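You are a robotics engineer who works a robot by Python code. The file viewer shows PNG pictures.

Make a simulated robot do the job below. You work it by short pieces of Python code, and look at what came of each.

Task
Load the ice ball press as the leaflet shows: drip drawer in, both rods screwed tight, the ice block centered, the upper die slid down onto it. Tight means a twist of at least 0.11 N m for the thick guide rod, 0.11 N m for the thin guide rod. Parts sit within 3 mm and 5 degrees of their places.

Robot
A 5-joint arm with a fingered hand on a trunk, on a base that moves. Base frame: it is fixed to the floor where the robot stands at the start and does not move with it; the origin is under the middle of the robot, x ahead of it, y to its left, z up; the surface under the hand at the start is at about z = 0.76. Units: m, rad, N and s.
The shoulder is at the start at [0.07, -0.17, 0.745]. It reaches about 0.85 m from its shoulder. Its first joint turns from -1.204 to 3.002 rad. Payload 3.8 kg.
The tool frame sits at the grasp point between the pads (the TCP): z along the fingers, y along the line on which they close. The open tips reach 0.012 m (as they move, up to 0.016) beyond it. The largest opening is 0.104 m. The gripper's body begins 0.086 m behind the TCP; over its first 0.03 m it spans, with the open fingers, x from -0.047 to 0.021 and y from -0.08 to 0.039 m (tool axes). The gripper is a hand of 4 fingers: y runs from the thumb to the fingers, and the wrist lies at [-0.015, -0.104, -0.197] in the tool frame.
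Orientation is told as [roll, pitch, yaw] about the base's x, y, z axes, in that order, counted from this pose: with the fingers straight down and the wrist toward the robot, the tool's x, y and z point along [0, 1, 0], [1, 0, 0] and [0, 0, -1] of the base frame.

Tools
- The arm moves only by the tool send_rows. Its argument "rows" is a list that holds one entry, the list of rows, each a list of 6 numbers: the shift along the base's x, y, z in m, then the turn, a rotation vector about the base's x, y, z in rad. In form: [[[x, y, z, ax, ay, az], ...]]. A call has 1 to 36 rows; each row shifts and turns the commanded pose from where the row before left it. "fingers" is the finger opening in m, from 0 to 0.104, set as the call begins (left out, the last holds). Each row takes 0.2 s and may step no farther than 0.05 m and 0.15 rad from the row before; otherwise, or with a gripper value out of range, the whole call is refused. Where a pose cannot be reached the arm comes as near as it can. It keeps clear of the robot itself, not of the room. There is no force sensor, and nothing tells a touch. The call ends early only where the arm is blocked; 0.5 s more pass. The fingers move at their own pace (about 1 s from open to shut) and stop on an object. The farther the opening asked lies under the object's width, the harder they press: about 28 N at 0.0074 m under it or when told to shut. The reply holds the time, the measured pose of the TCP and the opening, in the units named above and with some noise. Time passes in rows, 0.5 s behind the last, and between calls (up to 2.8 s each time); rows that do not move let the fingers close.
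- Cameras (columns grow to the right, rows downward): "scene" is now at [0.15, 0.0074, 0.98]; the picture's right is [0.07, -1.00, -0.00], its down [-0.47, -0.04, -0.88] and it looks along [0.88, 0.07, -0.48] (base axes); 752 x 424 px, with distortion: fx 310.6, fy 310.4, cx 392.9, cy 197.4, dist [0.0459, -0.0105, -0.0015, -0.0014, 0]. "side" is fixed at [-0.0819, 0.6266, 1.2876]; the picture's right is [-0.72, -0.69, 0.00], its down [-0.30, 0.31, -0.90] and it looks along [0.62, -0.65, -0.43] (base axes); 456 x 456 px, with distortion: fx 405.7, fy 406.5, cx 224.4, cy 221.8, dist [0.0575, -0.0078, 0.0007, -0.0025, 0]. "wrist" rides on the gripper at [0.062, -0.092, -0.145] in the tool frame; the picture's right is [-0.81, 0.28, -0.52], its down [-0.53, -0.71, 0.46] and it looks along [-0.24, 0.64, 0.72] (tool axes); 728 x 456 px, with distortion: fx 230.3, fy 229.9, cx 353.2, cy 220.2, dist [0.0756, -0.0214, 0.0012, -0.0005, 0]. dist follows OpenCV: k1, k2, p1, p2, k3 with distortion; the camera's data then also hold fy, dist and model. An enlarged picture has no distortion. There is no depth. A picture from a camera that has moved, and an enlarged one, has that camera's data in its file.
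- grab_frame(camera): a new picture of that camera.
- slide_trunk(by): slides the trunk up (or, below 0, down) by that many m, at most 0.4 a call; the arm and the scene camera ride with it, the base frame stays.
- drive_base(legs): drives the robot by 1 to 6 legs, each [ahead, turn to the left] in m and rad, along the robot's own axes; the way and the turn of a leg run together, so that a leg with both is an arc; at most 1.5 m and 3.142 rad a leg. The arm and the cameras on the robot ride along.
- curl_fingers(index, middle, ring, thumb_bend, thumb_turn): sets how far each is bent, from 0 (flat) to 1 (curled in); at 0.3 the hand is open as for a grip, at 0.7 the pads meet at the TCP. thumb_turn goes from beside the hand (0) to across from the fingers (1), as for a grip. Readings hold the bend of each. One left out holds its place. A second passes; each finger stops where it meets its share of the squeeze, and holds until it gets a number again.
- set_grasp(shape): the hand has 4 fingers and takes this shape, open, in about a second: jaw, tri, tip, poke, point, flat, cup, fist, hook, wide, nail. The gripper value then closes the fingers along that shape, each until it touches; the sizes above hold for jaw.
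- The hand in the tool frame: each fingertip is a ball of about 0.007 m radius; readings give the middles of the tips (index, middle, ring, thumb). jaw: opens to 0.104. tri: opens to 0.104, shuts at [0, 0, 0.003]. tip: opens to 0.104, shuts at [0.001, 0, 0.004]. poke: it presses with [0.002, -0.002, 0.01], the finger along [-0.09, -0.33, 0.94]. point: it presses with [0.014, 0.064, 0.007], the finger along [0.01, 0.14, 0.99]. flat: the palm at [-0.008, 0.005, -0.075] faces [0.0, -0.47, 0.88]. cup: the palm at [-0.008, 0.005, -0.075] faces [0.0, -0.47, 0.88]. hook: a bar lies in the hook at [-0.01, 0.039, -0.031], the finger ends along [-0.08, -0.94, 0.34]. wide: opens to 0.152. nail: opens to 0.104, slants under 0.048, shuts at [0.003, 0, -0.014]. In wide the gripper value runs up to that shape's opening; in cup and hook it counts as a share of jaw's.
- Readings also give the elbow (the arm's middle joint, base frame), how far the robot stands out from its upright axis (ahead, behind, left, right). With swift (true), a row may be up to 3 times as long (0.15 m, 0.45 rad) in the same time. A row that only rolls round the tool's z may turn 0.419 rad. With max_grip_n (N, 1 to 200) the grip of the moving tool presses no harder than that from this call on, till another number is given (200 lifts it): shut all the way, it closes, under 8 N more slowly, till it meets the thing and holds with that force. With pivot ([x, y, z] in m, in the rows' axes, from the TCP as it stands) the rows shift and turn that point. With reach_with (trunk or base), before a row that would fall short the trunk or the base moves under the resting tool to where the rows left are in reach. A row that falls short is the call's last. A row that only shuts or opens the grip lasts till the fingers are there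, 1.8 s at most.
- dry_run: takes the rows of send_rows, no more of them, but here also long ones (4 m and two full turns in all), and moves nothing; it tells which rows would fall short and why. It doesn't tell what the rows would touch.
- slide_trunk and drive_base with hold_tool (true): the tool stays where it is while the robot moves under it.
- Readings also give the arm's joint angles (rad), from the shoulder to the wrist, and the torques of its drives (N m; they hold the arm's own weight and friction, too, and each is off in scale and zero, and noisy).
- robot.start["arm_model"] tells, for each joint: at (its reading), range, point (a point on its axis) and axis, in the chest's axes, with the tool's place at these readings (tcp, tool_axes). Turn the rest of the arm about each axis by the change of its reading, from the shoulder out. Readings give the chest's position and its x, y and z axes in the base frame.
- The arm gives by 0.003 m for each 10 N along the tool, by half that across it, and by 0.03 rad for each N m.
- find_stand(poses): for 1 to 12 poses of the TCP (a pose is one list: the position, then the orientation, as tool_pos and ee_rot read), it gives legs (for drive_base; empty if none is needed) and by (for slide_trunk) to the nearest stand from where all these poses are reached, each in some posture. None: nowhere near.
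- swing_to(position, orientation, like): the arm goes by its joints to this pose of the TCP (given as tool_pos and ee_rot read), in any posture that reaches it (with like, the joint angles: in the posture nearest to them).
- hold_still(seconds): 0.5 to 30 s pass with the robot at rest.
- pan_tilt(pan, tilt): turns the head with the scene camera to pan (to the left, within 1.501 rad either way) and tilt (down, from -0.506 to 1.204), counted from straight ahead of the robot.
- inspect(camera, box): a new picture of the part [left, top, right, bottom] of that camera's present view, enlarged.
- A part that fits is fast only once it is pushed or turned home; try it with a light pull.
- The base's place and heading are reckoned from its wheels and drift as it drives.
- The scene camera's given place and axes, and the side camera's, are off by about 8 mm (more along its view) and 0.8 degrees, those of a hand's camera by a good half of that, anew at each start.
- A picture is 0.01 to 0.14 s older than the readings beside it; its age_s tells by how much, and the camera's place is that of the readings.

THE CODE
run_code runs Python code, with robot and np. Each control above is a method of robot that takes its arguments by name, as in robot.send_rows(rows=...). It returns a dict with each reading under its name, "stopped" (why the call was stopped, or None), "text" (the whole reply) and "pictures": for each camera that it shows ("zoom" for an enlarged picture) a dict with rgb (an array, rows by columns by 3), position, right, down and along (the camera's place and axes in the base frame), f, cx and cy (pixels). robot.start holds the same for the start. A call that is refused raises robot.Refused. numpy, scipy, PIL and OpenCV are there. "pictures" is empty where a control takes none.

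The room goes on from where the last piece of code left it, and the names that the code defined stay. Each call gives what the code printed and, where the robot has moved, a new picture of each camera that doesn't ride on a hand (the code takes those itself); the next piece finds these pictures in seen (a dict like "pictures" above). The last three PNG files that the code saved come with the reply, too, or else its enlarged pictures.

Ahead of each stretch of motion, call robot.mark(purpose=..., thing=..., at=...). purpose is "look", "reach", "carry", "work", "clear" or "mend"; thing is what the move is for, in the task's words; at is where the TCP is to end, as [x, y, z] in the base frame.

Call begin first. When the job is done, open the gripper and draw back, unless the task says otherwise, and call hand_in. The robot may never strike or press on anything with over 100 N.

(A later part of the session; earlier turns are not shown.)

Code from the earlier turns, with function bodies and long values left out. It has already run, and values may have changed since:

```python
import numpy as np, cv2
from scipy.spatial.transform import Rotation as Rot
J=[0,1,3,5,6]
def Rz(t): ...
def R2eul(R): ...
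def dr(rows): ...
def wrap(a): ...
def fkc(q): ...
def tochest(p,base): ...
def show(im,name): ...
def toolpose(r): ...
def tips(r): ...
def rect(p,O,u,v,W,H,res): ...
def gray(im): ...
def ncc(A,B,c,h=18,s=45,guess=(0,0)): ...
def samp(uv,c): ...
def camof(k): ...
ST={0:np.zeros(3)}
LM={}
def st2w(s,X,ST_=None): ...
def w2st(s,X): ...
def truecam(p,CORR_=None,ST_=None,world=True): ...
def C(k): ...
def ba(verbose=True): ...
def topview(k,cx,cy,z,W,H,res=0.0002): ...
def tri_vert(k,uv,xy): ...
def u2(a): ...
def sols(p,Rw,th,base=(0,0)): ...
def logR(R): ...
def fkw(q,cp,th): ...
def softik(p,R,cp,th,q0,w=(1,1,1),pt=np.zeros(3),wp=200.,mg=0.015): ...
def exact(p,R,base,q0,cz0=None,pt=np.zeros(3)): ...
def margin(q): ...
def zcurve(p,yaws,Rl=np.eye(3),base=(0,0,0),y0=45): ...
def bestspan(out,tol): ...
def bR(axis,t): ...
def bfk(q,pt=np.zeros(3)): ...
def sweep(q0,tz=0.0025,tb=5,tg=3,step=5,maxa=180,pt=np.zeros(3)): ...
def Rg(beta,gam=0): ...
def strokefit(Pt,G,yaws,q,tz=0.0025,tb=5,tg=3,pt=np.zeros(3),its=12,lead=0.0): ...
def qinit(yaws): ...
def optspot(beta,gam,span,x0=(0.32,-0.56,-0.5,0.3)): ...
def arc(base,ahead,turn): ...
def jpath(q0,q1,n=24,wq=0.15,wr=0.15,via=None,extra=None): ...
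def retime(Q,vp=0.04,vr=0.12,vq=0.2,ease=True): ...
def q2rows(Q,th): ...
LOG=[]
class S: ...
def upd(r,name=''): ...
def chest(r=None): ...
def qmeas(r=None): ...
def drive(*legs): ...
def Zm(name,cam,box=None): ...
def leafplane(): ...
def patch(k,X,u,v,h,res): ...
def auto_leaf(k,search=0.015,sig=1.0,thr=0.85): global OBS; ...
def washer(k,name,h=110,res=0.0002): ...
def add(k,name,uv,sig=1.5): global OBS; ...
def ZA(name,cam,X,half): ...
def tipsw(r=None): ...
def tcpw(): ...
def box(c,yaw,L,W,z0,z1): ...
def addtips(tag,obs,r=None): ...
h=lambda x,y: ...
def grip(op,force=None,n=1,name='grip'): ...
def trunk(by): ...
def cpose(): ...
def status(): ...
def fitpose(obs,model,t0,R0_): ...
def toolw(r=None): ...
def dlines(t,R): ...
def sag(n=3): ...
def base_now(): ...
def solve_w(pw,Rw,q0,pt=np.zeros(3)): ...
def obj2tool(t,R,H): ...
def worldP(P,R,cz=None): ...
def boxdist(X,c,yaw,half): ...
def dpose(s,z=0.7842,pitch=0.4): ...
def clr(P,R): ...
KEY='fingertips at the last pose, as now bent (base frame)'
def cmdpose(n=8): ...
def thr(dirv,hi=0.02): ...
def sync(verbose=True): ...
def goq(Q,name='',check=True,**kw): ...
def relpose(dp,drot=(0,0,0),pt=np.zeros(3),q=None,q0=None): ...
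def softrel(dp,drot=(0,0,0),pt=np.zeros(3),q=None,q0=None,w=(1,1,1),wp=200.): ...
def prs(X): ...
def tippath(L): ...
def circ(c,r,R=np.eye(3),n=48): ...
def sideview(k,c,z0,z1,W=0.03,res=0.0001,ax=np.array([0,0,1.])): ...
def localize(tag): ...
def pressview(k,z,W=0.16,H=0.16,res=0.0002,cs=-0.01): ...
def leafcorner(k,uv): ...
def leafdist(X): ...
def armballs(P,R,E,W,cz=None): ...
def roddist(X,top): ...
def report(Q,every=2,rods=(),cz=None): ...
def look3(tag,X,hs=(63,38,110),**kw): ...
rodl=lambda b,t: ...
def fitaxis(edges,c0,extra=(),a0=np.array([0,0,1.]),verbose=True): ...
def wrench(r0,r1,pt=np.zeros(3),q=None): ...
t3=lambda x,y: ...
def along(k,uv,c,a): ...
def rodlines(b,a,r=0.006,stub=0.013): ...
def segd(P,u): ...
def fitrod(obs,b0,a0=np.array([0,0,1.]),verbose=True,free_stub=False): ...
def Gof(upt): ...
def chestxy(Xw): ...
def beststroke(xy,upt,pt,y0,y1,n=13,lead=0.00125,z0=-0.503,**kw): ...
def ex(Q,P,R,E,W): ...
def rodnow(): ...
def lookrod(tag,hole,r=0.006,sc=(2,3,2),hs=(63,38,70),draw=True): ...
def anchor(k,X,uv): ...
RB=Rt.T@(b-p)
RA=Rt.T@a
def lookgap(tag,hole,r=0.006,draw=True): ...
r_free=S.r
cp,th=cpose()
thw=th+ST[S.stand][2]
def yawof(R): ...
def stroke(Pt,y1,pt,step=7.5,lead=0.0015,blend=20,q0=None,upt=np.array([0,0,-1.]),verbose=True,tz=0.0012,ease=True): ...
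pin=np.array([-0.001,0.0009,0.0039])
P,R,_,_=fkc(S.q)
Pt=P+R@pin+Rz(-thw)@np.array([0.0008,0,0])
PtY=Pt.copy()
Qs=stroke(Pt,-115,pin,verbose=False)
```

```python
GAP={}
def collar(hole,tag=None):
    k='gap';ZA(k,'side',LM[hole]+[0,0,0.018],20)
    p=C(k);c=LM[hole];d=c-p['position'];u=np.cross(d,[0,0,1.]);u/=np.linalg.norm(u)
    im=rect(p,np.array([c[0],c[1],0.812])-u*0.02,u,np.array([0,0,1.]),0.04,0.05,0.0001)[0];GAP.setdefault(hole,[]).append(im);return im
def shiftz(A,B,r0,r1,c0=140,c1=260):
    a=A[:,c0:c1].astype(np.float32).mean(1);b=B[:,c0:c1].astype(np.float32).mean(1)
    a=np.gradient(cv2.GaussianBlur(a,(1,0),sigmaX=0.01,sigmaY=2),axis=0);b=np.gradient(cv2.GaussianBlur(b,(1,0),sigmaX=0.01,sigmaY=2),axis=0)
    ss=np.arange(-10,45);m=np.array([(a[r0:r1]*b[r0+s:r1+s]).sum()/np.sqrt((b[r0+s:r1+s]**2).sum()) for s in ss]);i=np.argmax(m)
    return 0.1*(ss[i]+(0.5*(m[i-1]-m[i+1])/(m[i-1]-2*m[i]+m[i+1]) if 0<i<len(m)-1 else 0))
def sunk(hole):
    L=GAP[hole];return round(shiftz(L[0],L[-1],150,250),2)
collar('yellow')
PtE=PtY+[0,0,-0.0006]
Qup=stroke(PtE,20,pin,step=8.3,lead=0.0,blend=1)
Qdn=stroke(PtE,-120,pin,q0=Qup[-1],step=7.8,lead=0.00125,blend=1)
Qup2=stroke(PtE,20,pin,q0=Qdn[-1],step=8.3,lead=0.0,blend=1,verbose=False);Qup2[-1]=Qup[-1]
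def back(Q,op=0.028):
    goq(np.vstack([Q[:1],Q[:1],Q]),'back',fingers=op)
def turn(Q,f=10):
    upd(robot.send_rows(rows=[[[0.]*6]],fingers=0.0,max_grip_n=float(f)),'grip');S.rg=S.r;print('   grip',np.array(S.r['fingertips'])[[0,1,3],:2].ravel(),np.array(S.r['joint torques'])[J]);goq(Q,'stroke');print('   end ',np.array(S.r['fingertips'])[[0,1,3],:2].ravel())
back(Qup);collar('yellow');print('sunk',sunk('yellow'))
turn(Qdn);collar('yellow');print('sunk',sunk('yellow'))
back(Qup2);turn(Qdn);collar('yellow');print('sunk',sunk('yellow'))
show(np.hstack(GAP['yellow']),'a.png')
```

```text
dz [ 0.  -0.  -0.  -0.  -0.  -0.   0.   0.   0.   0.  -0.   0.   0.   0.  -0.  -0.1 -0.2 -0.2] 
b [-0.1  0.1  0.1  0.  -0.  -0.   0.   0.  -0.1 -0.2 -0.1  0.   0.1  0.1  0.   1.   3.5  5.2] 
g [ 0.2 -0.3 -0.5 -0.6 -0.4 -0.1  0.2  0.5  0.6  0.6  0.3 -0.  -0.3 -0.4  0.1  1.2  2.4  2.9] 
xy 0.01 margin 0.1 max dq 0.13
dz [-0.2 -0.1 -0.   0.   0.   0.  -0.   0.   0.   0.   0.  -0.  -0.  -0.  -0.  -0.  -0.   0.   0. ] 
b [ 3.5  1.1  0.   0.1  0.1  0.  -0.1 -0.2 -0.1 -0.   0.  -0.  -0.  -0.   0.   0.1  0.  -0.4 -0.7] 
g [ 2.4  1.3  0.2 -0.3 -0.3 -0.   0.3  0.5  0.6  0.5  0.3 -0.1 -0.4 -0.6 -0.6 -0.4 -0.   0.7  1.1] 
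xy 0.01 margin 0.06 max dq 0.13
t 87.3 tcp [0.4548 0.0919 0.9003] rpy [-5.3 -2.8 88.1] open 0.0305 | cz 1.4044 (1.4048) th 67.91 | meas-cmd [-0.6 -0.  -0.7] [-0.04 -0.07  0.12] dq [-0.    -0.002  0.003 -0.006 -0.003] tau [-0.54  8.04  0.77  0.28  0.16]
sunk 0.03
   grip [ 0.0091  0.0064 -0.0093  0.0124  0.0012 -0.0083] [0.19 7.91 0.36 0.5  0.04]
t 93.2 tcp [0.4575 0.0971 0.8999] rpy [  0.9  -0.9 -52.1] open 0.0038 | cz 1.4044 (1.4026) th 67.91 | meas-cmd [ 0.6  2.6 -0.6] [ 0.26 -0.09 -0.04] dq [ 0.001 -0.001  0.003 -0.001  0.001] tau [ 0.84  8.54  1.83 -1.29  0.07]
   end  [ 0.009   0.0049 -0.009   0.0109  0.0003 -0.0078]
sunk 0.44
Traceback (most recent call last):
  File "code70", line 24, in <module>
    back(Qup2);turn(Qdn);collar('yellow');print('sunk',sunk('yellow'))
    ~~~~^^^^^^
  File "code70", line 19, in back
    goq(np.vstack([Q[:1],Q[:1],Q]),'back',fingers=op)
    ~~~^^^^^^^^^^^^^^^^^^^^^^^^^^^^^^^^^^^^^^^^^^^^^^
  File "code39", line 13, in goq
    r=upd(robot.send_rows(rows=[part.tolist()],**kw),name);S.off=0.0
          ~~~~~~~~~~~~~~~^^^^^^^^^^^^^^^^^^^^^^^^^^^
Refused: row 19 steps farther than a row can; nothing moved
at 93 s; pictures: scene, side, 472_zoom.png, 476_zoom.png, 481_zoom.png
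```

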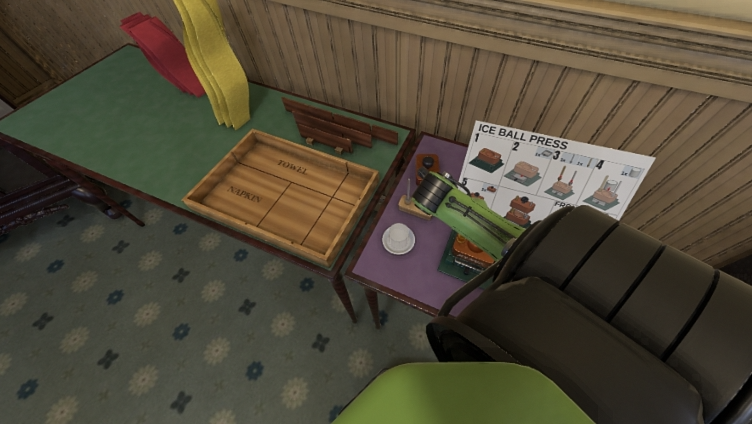

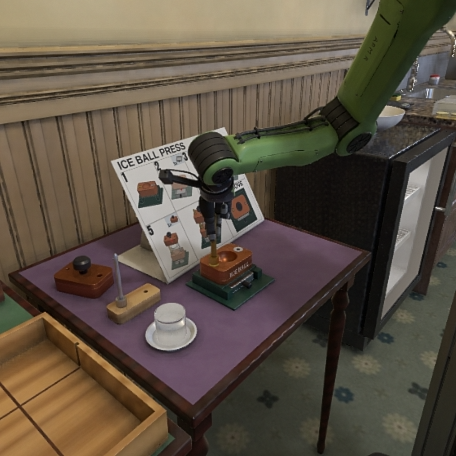

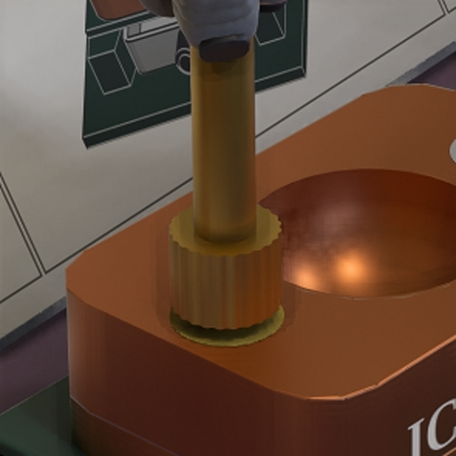

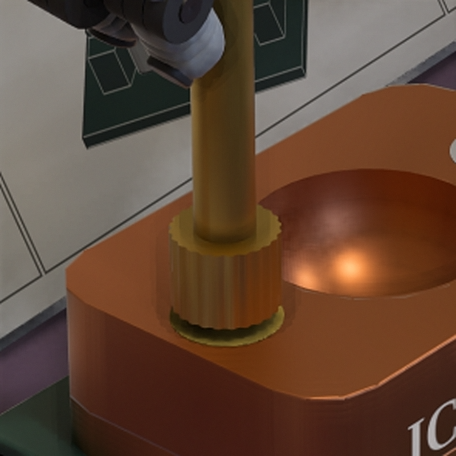

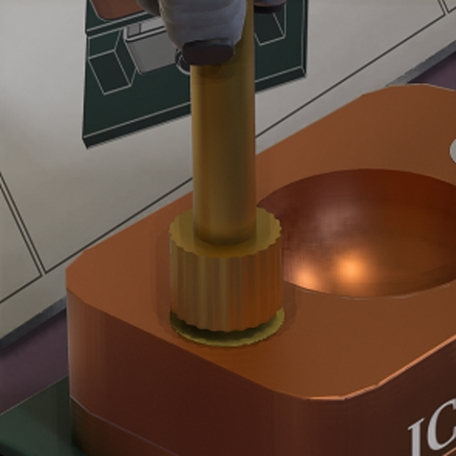

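```python
PtE=PtY+Rz(-thw)@np.array([0.0004,0.0013,-0.0006])
def cycle(Pt,hole,pt,f=10,y0=20,y1=-120,op=0.028):
    Qu=stroke(Pt,y0,pt,step=7.6,lead=0.0,blend=1,verbose=False);Qd=stroke(Pt,y1,pt,q0=Qu[-1],step=7.6,lead=0.00125,blend=1,verbose=False)
    back(Qu,op);turn(Qd,f);collar(hole);print('sunk',sunk(hole))
for i in range(3):
    s_prev=sunk('yellow');cycle(PtE,'yellow',pin)
    if sunk('yellow')-s_prev<0.3:break
show(np.hstack(GAP['yellow'][-4:]),'a.png')
```

```text
t 98.9 tcp [0.4556 0.093  0.9   ] rpy [-5.3 -2.8 87.9] open 0.0296 | cz 1.4044 (1.4034) th 67.91 | meas-cmd [-0.2 -0.3 -1. ] [-0.32  0.23 -0.12] dq [-0.003  0.005  0.004 -0.004  0.006] tau [-0.63  8.43  0.17  0.43  0.14]
   grip [ 0.008   0.0059 -0.009   0.0088  0.0003 -0.0097] [ 0.44  8.31 -0.13  0.35  0.06]
t 105.2 tcp [0.4567 0.096  0.8998] rpy [  0.9  -0.9 -51.9] open 0.0049 | cz 1.4044 (1.4034) th 67.91 | meas-cmd [-0.7  0.3 -0.7] [ 0.23 -0.19  0.25] dq [-0.006  0.002  0.009 -0.001  0.004] tau [ 1.75  7.92  3.26 -0.57  0.07]
   end  [ 0.0095  0.0054 -0.009   0.0092  0.0003 -0.0097]
sunk 0.91
t 110.9 tcp [0.4558 0.0929 0.8995] rpy [-5.4 -3.1 88.1] open 0.03 | cz 1.4044 (1.4034) th 67.91 | meas-cmd [ 0.  -0.4 -1.5] [0.02 0.1  0.11] dq [-0.001  0.005  0.002  0.001  0.003] tau [-0.93  8.28  0.72  0.3   0.13]
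   grip [ 0.0081  0.0055 -0.0092  0.0091 -0.0003 -0.0096] [-0.18  8.24  0.49  0.34  0.13]
t 117.1 tcp [0.4581 0.0939 0.9004] rpy [  0.7  -0.9 -52. ] open 0.0039 | cz 1.4044 (1.4053) th 67.91 | meas-cmd [ 0.8 -1.7 -0.1] [ 0.17 -0.02  0.13] dq [-0.003 -0.     0.001  0.005  0.001] tau [ 3.34  8.48  2.87 -0.41  0.18]
   end  [ 0.0081  0.0056 -0.0089  0.0081  0.0002 -0.0112]
sunk 1.34
t 122.8 tcp [0.4541 0.0925 0.8997] rpy [-5.5 -2.9 88.4] open 0.0293 | cz 1.4044 (1.4037) th 67.91 | meas-cmd [-1.7 -0.7 -1.3] [-0.21  0.05  0.39] dq [-0.005  0.01   0.006 -0.001  0.003] tau [-0.96  8.31  0.36  0.47  0.14]
   grip [ 0.009   0.0051 -0.0083  0.0089  0.001  -0.0104] [-0.12  7.46  0.62  0.37  0.09]
t 129.4 tcp [0.457  0.0961 0.8999] rpy [  0.6  -1.1 -51.8] open 0.0036 | cz 1.4044 (1.4051) th 67.91 | meas-cmd [-0.4  0.6 -0.6] [-0.12 -0.02  0.3 ] dq [-0.001  0.004  0.004 -0.001 -0.004] tau [ 3.04  9.39  3.27 -0.32  0.12]
   end  [ 0.0086  0.0053 -0.0083  0.0089  0.0003 -0.0108]
sunk 1.83
at 129 s; pictures: scene, side, a.png
```

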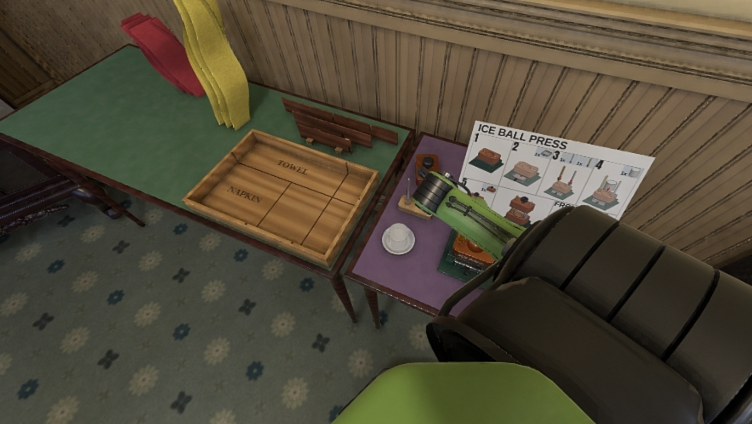

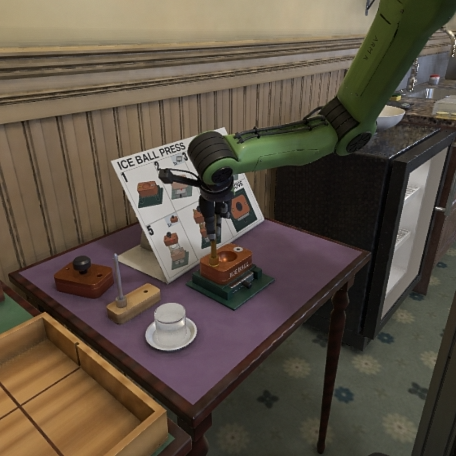

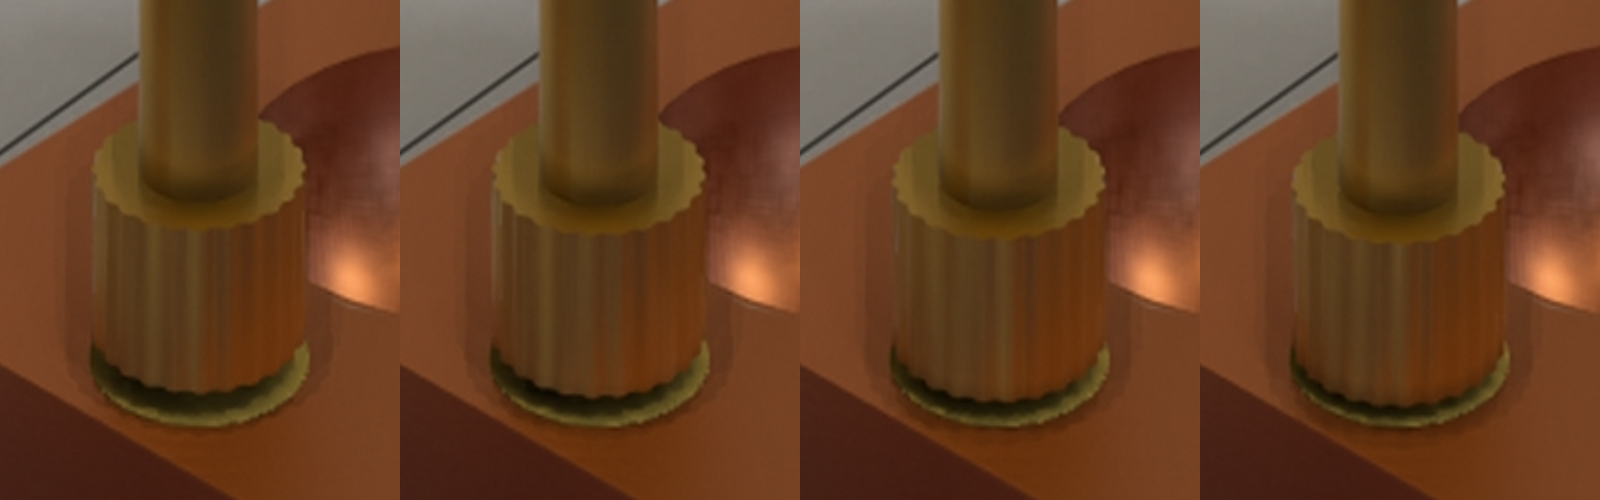

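```python
for i in range(3):
    s_prev=sunk('yellow');cycle(PtE,'yellow',pin)
    if sunk('yellow')-s_prev<0.35:break
show(np.hstack(GAP['yellow'][-4:]),'a.png')
```

```text
t 135.6 tcp [0.4567 0.0929 0.9013] rpy [-5.4 -2.8 88.5] open 0.0267 | cz 1.4044 (1.4049) th 67.91 | meas-cmd [ 0.9 -0.2  0.3] [-0.32  0.17  0.45] dq [-0.003  0.009  0.001  0.003  0.003] tau [0.02 7.3  0.25 0.34 0.12]
   grip [ 0.0082  0.0082 -0.0091  0.007   0.0008 -0.0101] [-0.22  8.21  0.59  0.48  0.16]
t 141.4 tcp [0.4564 0.0952 0.9004] rpy [  0.6  -0.9 -51.8] open 0.0017 | cz 1.4044 (1.4038) th 67.91 | meas-cmd [-1.  -0.2 -0.1] [0.06 0.12 0.3 ] dq [-0.003  0.002  0.011 -0.008 -0.003] tau [4.43 9.73 4.1  0.18 0.25]
   end  [ 0.0085  0.0069 -0.009   0.0074  0.0008 -0.0101]
sunk 2.3
would fall short: row 21 (row 21: the arm can't take that pose from this posture; short by 0.003 m and 0.07 rad; no clear posture reaches the last pose from here; it does with the base -0.3 m ahead and 0.0 to the left and the trunk moved by -0.3; with reach_with the robot looks for a place from which the rows are in reach)
Traceback (most recent call last):
  File "code72", line 2, in <module>
    s_prev=sunk('yellow');cycle(PtE,'yellow',pin)
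                          ~~~~~^^^^^^^^^^^^^^^^^^
  File "code71", line 4, in cycle
    back(Qu,op);turn(Qd,f);collar(hole);print('sunk',sunk(hole))
    ~~~~^^^^^^^
  File "code70", line 19, in back
    goq(np.vstack([Q[:1],Q[:1],Q]),'back',fingers=op)
    ~~~^^^^^^^^^^^^^^^^^^^^^^^^^^^^^^^^^^^^^^^^^^^^^^
  File "code39", line 12, in goq
    if 'every row' not in t: print(t);raise RuntimeError('dry run')
                                      ^^^^^^^^^^^^^^^^^^^^^^^^^^^^^
RuntimeError: dry run
at 141 s; pictures: scene, side, 513_zoom.png
```

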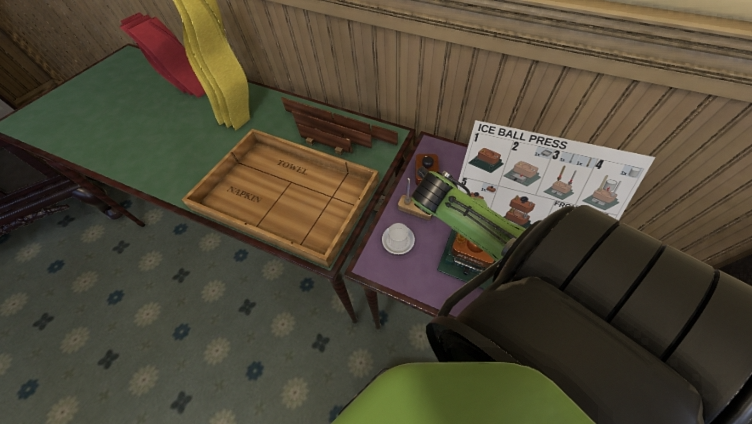

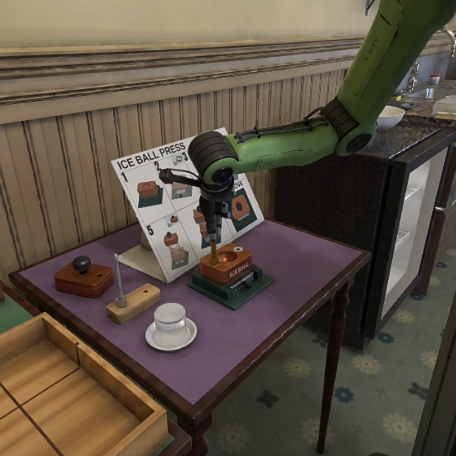

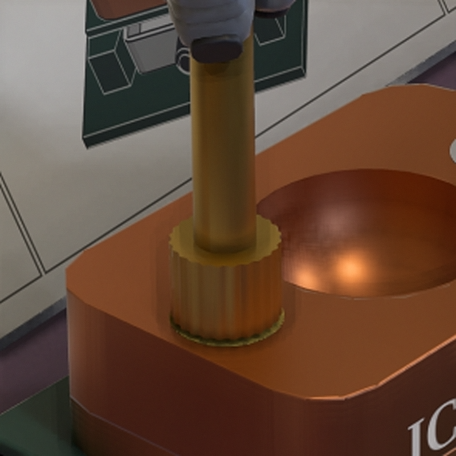

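```python
def cmdpose(n=10):
    """commanded pose, read off the dry run's fingertips; long lever arms by turning the pose about the TCP do not help, so fit position and keep the fitted turn"""
    A=[]
    for k in range(n):
        d=(k-(n-1)/2)*0.001/n;A.append(np.array(robot.dry_run(rows=[[[d,d,d,0,0,0]]])[KEY])-d)
    A=np.mean(A,0);F=np.array(S.r['fingertips']);R=Rot.align_vectors(A-A.mean(0),F-F.mean(0))[0].as_matrix()
    return A.mean(0)-R@F.mean(0),R,A
pc,Rc,A=cmdpose();cp,th=cpose();P,Q,_,_=fkw(S.q,cp,th)
F=np.array(S.r['fingertips']);print(pc-P,np.degrees(logR(Rc@Q.T)),np.abs(A-(pc+F@Rc.T)).max());print((A-(P+F@Q.T))*1000)
print(thr([0,0,1,0,0,0]),thr([0,0,-1,0,0,0]),thr([1,0,0,0,0,0]),thr([-1,0,0,0,0,0]))
for n,r in LOG[-22:]:
    if n=='stroke':print(n,r['tool_pos'],r['ee_rot'],r['joint angles'],r['joint torques'],r['chest position'])
print(S.q)
```

```text
[-0.0001 -0.0001  0.0007] [-1.5404 -0.309   3.1432] 0.0004534731242684109
[[ 0.3555  0.4113  0.6306]
 [ 0.425  -0.4312  1.0131]
 [ 0.1012  0.3287  1.0987]
 [-0.8049 -0.3773  0.4058]]
0.013203125000000001 0.019921875 0.013593750000000002 0.019531250000000003
stroke [0.4575, 0.0971, 0.8999] [0.016, -0.016, -0.91] [-0.194, 0.574, 0.0, 1.81, 0.0, -1.95, 2.115] [0.84, 8.54, 0.66, 1.83, 0.04, -1.29, 0.07] [-0.0563, -0.0077, 1.4026]
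stroke [0.4567, 0.096, 0.8998] [0.016, -0.016, -0.905] [-0.197, 0.576, 0.0, 1.813, 0.0, -1.95, 2.115] [1.75, 7.92, 0.74, 3.26, -0.01, -0.57, 0.07] [-0.0556, -0.0076, 1.4034]
stroke [0.4581, 0.0939, 0.9004] [0.013, -0.015, -0.907] [-0.194, 0.574, 0.0, 1.805, 0.0, -1.944, 2.112] [3.34, 8.48, 0.91, 2.87, 0.06, -0.41, 0.18] [-0.0564, -0.0097, 1.4053]
stroke [0.457, 0.0961, 0.8999] [0.01, -0.019, -0.904] [-0.192, 0.578, 0.0, 1.808, 0.0, -1.95, 2.107] [3.04, 9.39, 0.54, 3.27, 0.01, -0.32, 0.12] [-0.0549, -0.0087, 1.4051]
stroke [0.4564, 0.0952, 0.9004] [0.01, -0.015, -0.904] [-0.194, 0.576, 0.0, 1.815, 0.0, -1.957, 2.108] [4.43, 9.73, 0.87, 4.1, 0.05, 0.18, 0.25] [-0.0546, -0.0096, 1.4038]
[-0.1907  0.5742  1.8037 -1.9493  2.1115]
at 141 s; pictures: scene, side
```

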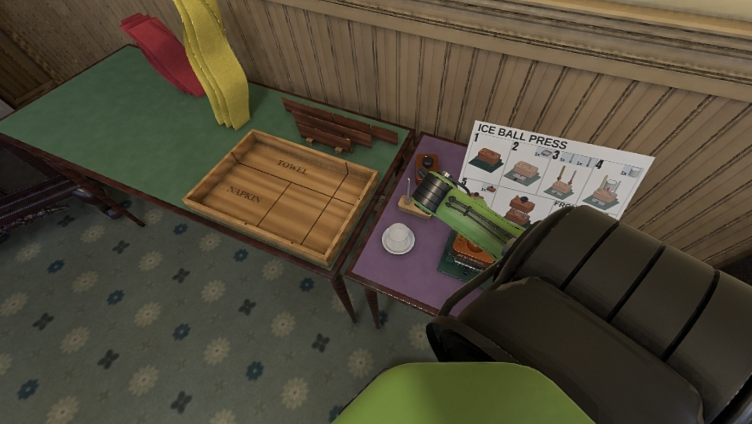

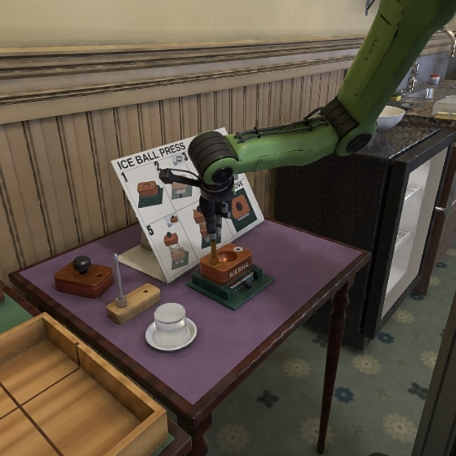

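```python
for i in range(2):
    s_prev=sunk('yellow');cycle(PtE,'yellow',pin,y0=12)
    if sunk('yellow')-s_prev<0.33:break
show(np.hstack(GAP['yellow'][-4:]),'a.png')
```

```text
would fall short: row 21 (row 21: the arm can't take that pose from this posture; short by 0.003 m and 0.07 rad; no clear posture reaches the last pose from here; with reach_with the robot looks for a place from which the rows are in reach)
Traceback (most recent call last):
  File "code74", line 2, in <module>
    s_prev=sunk('yellow');cycle(PtE,'yellow',pin,y0=12)
                          ~~~~~^^^^^^^^^^^^^^^^^^^^^^^^
  File "code71", line 4, in cycle
    back(Qu,op);turn(Qd,f);collar(hole);print('sunk',sunk(hole))
    ~~~~^^^^^^^
  File "code70", line 19, in back
    goq(np.vstack([Q[:1],Q[:1],Q]),'back',fingers=op)
    ~~~^^^^^^^^^^^^^^^^^^^^^^^^^^^^^^^^^^^^^^^^^^^^^^
  File "code39", line 12, in goq
    if 'every row' not in t: print(t);raise RuntimeError('dry run')
                                      ^^^^^^^^^^^^^^^^^^^^^^^^^^^^^
RuntimeError: dry run
at 141 s; pictures: scene, side
```

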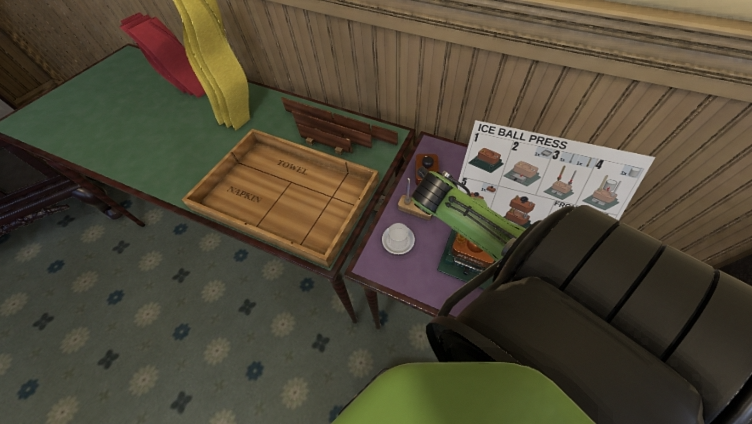

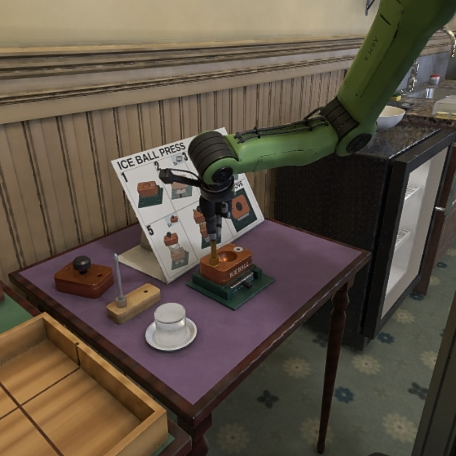

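```python
def probe(Q,idx):
    rows=q2rows(Q,cpose()[1]);out=[]
    for i in idx:
        ok=[]
        for dz in np.arange(-0.009,0.0091,0.001):
            r=np.vstack([rows[:i],[[0,0,dz,0,0,0]]]);t=dr(r)
            bad=[] if 'every row' in t else [int(x) for x in t.split('row ',1)[1].split(' (')[0].split(', ')]
            if len(r) not in bad: ok.append(round(dz*1000))
        out.append((i,round(np.degrees(yawof(fkc(Q[i])[1]))),(min(ok),max(ok)) if ok else None))
    return out
Qu=stroke(PtE,12,pin,step=7.6,lead=0.0,blend=1,verbose=False)
print(probe(Qu,[12,14,16,18,len(Qu)-1]))
```

```text
[(12, -36, (-9, 9)), (14, -21, (-9, 5)), (16, -6, (-7, 1)), (18, 8, (-7, 0)), (19, 12, (-6, 1))]
at 141 s; pictures: scene, side
```

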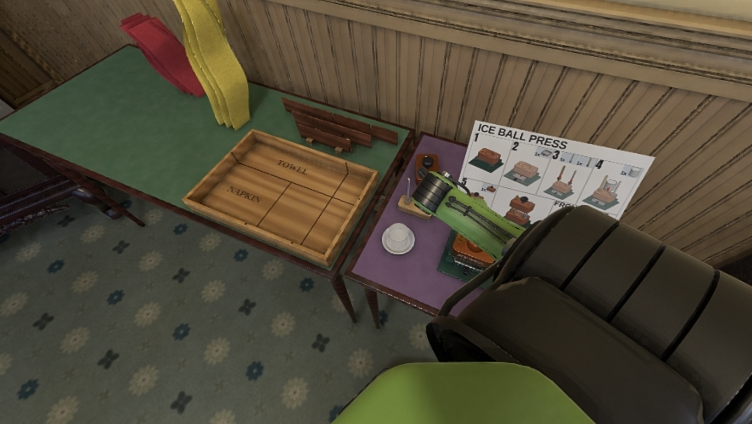

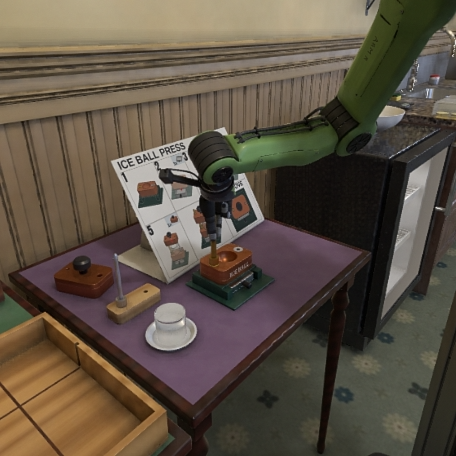

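```python
def tipsat(rows): return np.array(robot.dry_run(rows=[np.array(rows).tolist()])[KEY])
a0=tipsat([[0]*6]);print('36 x 0.00014 m ->',(tipsat([[0.00014,0,0,0,0,0]]*36)-a0).mean(0),' 36 x 0.0004 ->',(tipsat([[0.0004,0,0,0,0,0]]*36)-a0).mean(0))
print('rot',(tipsat([[0,0,0,0.0014,0,0]]*36)-a0)[2],(tipsat([[0,0,0,0.0504,0,0]])-a0)[2])
Qd=stroke(PtE,-120,pin,q0=Qu[-1],step=7.6,lead=0.00125,blend=1,verbose=False)
ru=q2rows(Qu,cpose()[1]);rd=q2rows(Qd,cpose()[1]);print(ru[:,:3].sum(0)+rd[:,:3].sum(0),np.abs(Qd[-1]-Qu[0]).max())
print([round(chest(r)[1],4) for n,r in LOG[-20:]])
print([r['chest axes'][2] for n,r in LOG[-6:]])
```

```text
36 x 0.00014 m -> [0.0038 0.     0.    ]  36 x 0.0004 -> [0.0145 0.     0.    ]
rot [ 0.    -0.004  0.   ] [ 0.    -0.004  0.   ]
[-0.  0.  0.] 9.03356797317123e-05
[1.1852, 1.1852, 1.1852, 1.1852, 1.1852, 1.1852, 1.1851, 1.1852, 1.1852, 1.1851, 1.1852, 1.1852, 1.1851, 1.1851, 1.1852, 1.1852, 1.1852, 1.1852, 1.1851, 1.1851]
[[0.0002, -0.0001, 1.0], [0.0003, -0.0001, 1.0], [0.0004, 0.0001, 1.0], [0.0003, -0.0001, 1.0], [0.0003, -0.0004, 1.0], [0.0005, -0.0004, 1.0]]
at 141 s; pictures: scene, side
```

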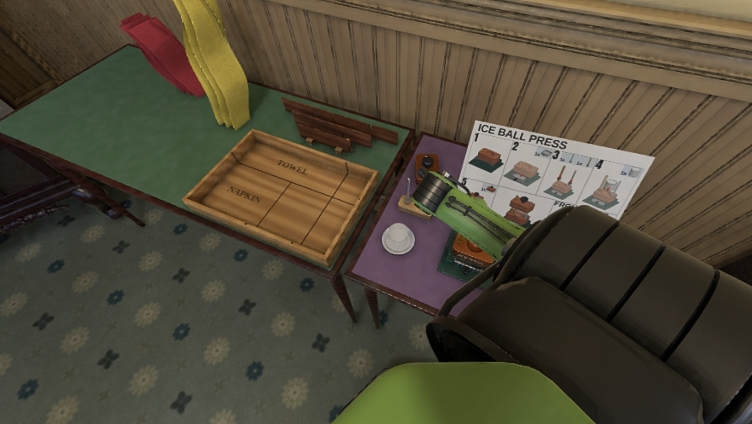

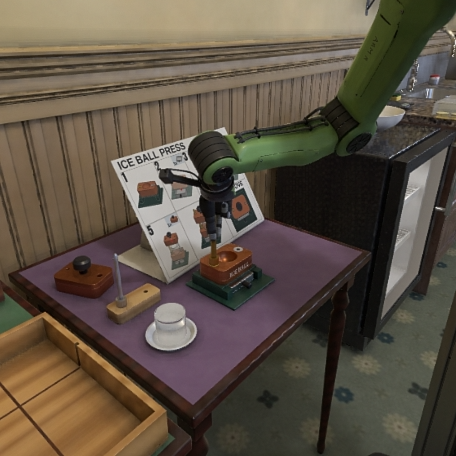

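```python
S.rest=np.zeros(6)
def qrows(Q,extra=None):
    rows=q2rows(Q,cpose()[1]);k=min(4,len(rows));lo=2 if len(rows)>8 and np.abs(rows[:2]).max()<1e-9 else 0
    rows[lo:lo+k,2]+=S.off/k
    if extra is not None: rows[lo:lo+k]+=np.array(extra)/k
    c=np.round(np.cumsum(rows,0)+S.rest,4);out=np.round(np.diff(np.vstack([np.zeros(6),c]),axis=0),4)
    return out,rows.sum(0)+S.rest-c[-1]
def goq(Q,name='',check=True,extra=None,**kw):
    assert np.abs(Q[0]-S.q).max()<1e-6
    rows,rest=qrows(Q,extra)
    for i in range(0,len(rows),36):
        part=rows[i:i+36]
        if check:
            t=dr(part)
            if 'every row' not in t: print(t);raise RuntimeError('dry run')
        r=upd(robot.send_rows(rows=[part.tolist()],**kw),name);S.off=0.0;S.rest=rest
        if r.get('stopped'): status();raise RuntimeError('stopped')
        S.q=Q[min(i+36,len(Q)-1)].copy()
    status()
S.off=-0.002
for i in range(2):
    s_prev=sunk('yellow');cycle(PtE,'yellow',pin,y0=15)
    if sunk('yellow')-s_prev<0.33:break
show(np.hstack(GAP['yellow'][-4:]),'a.png')
```

```text
t 146.9 tcp [0.4567 0.0923 0.8999] rpy [-3.3 -2.4 83.3] open 0.028 | cz 1.4044 (1.4038) th 67.91 | meas-cmd [ 0.8 -0.8 -1.1] [-0.06  0.14  0.36] dq [-0.002  0.006 -0.003  0.007  0.003] tau [-0.42  7.43  0.25  0.4   0.16]
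   grip [ 0.0086  0.0079 -0.0086  0.0081  0.0007 -0.0093] [0.26 7.74 0.57 0.61 0.08]
t 152.7 tcp [0.4566 0.0952 0.8995] rpy [  0.5  -1.1 -51.9] open 0.001 | cz 1.4044 (1.4038) th 67.91 | meas-cmd [-0.9 -0.1 -1. ] [-0.23  0.03  0.18] dq [ 0.001 -0.     0.002 -0.006 -0.006] tau [4.91 8.78 3.22 0.47 0.27]
   end  [ 0.0084  0.0084 -0.0086  0.0074  0.0007 -0.0093]
sunk 2.73
t 158.4 tcp [0.4558 0.094  0.9001] rpy [-3.7 -2.3 83.2] open 0.0267 | cz 1.4044 (1.4038) th 67.91 | meas-cmd [-0.2  1.  -0.9] [-0.23 -0.24  0.23] dq [-0.002  0.006  0.001 -0.001  0.001] tau [-0.06  8.35  0.48  0.33  0.15]
   grip [ 0.0086  0.0059 -0.0084  0.0079 -0.001  -0.0103] [0.18 8.42 0.51 0.24 0.08]
t 164.4 tcp [0.4568 0.0949 0.9006] rpy [  0.4  -1.1 -51.9] open 0.0002 | cz 1.4044 (1.4034) th 67.91 | meas-cmd [-0.7 -0.4  0.1] [-0.27  0.08  0.18] dq [ 0.001  0.002  0.004 -0.008 -0.004] tau [3.98 8.88 3.01 0.05 0.22]
   end  [ 0.0089  0.005  -0.0079  0.0078  0.     -0.0098]
sunk 3.15
at 164 s; pictures: scene, side, a.png
```

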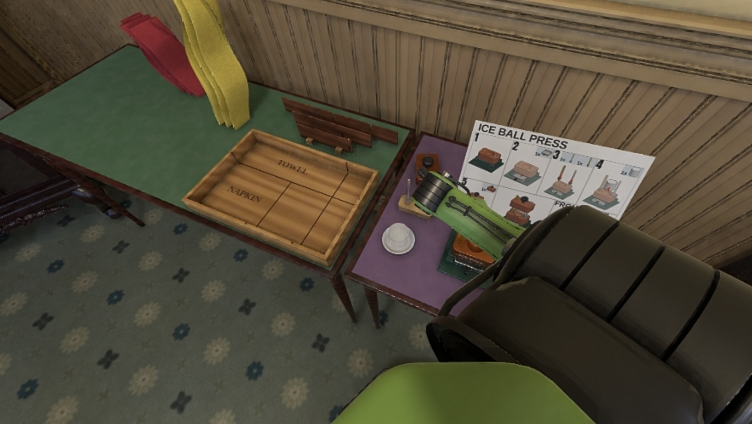

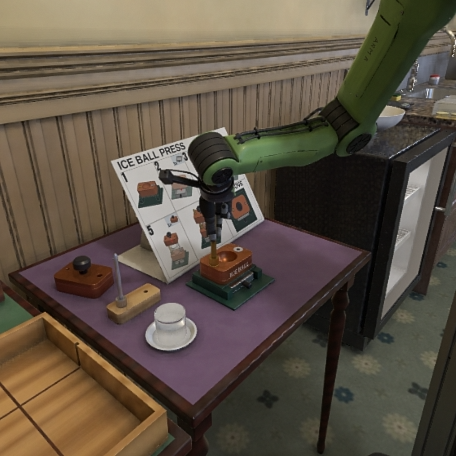

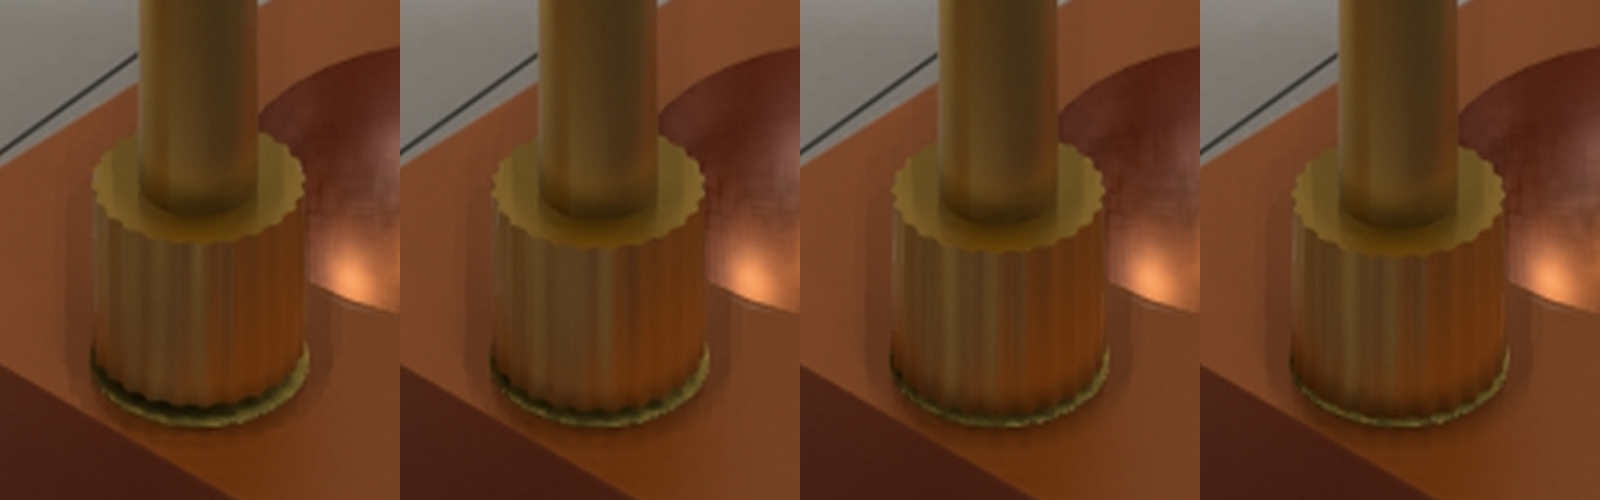

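```python
def readings(n=3):
    L=[np.array(S.r['joint torques'])[J]]
    for _ in range(n):L.append(np.array(upd(robot.hold_still(seconds=0.5),'still')['joint torques'])[J])
    return np.array(L)
cycle(PtE,'yellow',pin,y0=15,f=18)
Tg=readings(3);print(Tg)
lookgap('v','yellow',draw=False)
show(np.hstack(GAP['yellow'][-3:]),'b.png')
```

```text
t 170.0 tcp [0.4567 0.0939 0.9003] rpy [-3.3 -2.6 83.3] open 0.0258 | cz 1.4044 (1.4034) th 67.91 | meas-cmd [ 0.8  0.9 -0.7] [0.16 0.06 0.3 ] dq [-0.001  0.004 -0.003  0.006  0.001] tau [0.2  7.78 0.47 0.4  0.1 ]
   grip [ 0.0079  0.0057 -0.0088  0.0076  0.0004 -0.0109] [0.07 8.52 0.82 0.31 0.16]
t 176.0 tcp [0.4557 0.0966 0.9009] rpy [  0.2  -1.2 -51.6] open 0.0 | cz 1.4044 (1.4030) th 67.91 | meas-cmd [-1.7  1.3  0.4] [-0.46  0.22  0.52] dq [ 0.003 -0.     0.001 -0.008 -0.011] tau [ 4.17 11.22  2.97 -0.51  0.38]
   end  [ 0.0075 -0.0007 -0.0078  0.0101 -0.0076 -0.0046]
sunk 3.31
[[ 4.17 11.22  2.97 -0.51  0.38]
 [ 2.61 11.24  3.21 -0.57  0.35]
 [ 3.18 11.07  3.1  -0.69  0.33]
 [ 2.88 11.16  3.07 -0.68  0.3 ]]
at 177 s; pictures: scene, side, a.png, b.png
```

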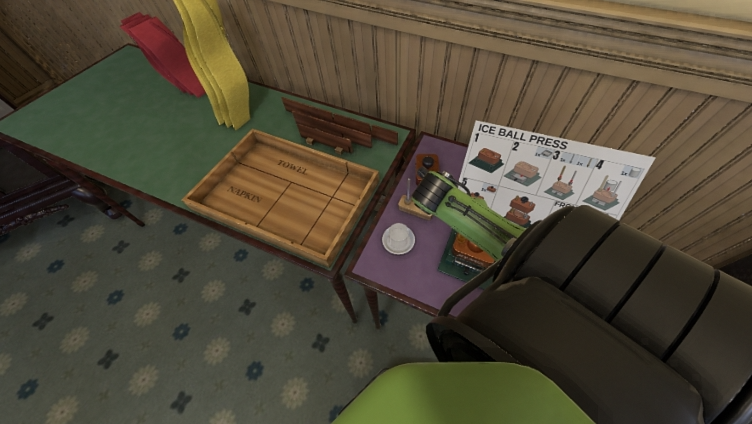

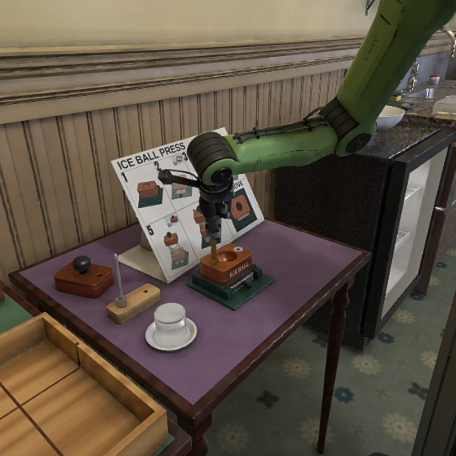

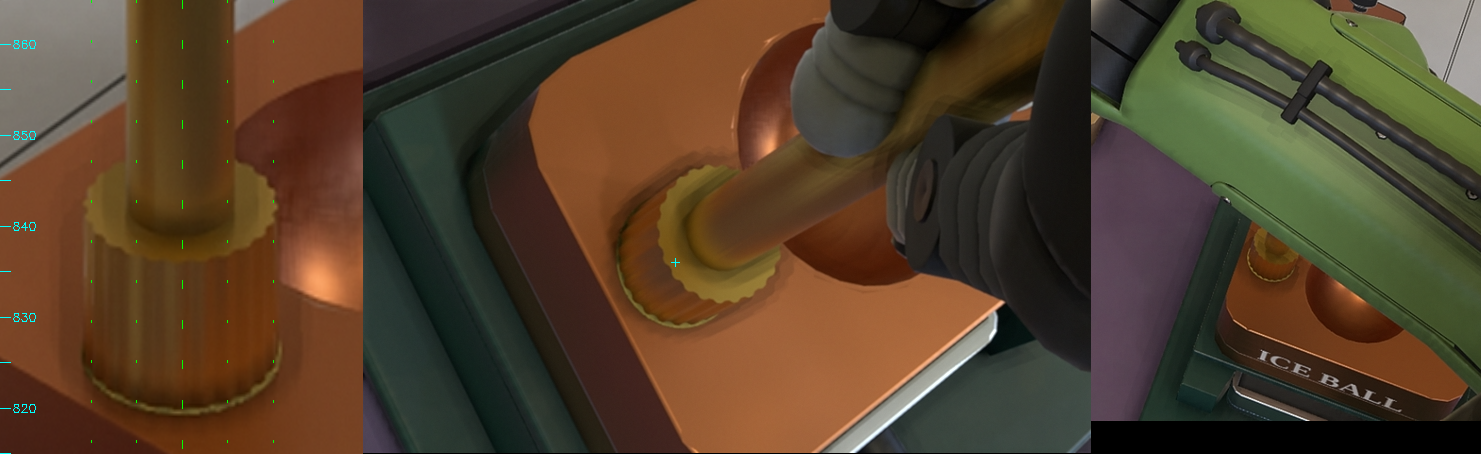

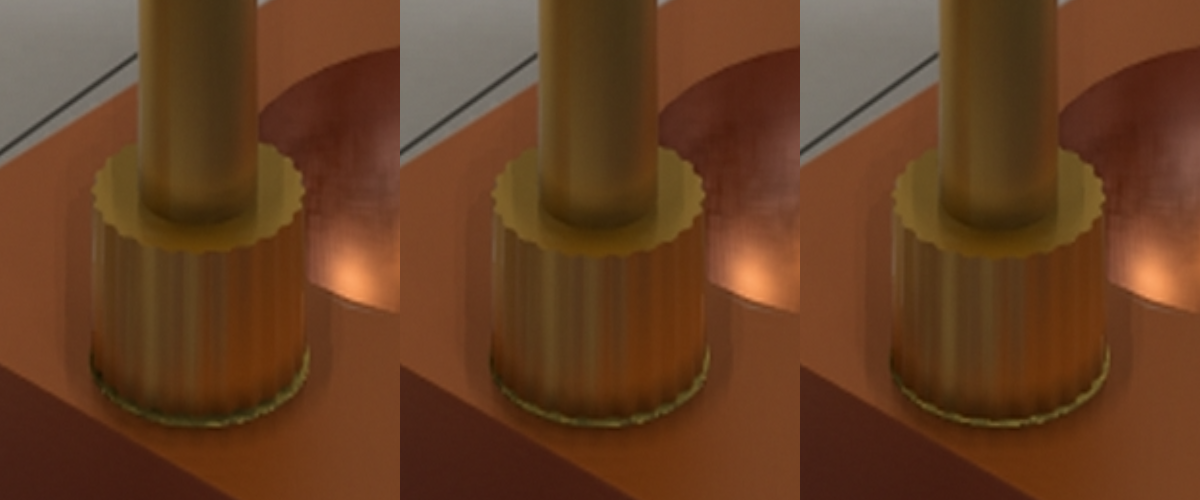

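```python
qg=qmeas()
grip(0.03,name='release');Tf=readings(3);print(Tf)
def twist(Tg,Tf,q,pt=np.array([0,0,0.004])):
    dt=Tg.mean(0)-Tf.mean(0);P,R,Jm,_,_=bfk(q[None],pt);Jt=Jm[0].T;w=1/np.array([0.5,0.4,0.25,0.07,0.025])
    A=Jt*w[:,None];pri=np.diag(1/np.array([20,20,8,0.04,0.04,2]));N=A.T@A+pri@pri;x=np.linalg.solve(N,A.T@(dt*w));sd=np.sqrt(np.diag(np.linalg.inv(N)))
    print('dtau',dt.round(2),'force (tool)',(R[0].T@x[:3]).round(1),'moment',x[3:].round(3),'sd of twist %.3f'%sd[5],'res',(dt-Jt@x).round(2))
twist(Tg,Tf,qg);collar('yellow');print(sunk('yellow'))
```

```text
t 179.5 tcp [0.4578 0.0958 0.8983] rpy [  0.6  -1.  -51.9] open 0.0304 | cz 1.4044 (1.4051) th 67.91 | meas-cmd [ 0.4  0.5 -2.2] [-0.03  0.05  0.24] dq [ 0.001  0.002 -0.001  0.001 -0.004] tau [ 2.92  7.58  2.48 -0.19  0.07]
   tips [[0.0094, 0.0215, 0.0042], [-0.0091, 0.0219, 0.0035], [-0.0255, -0.007, -0.0547], [0.0005, -0.023, 0.0033]] [0.58, 0.59, 0.95, 0.58, 1.0]
[[ 2.92  7.58  2.48 -0.19  0.07]
 [ 2.59  7.38  2.87 -0.26  0.1 ]
 [ 2.69  7.97  2.85 -0.24  0.09]
 [ 2.81  8.13  3.28 -0.26  0.07]]
dtau [ 0.46  3.41  0.22 -0.38  0.26] force (tool) [ 1.8  4.3 -4.9] moment [-0.001 -0.004 -0.114] sd of twist 0.048 res [-0.39  0.07  0.11  0.01  0.  ]
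3.34
at 181 s; pictures: scene, side, 700_zoom.png
```

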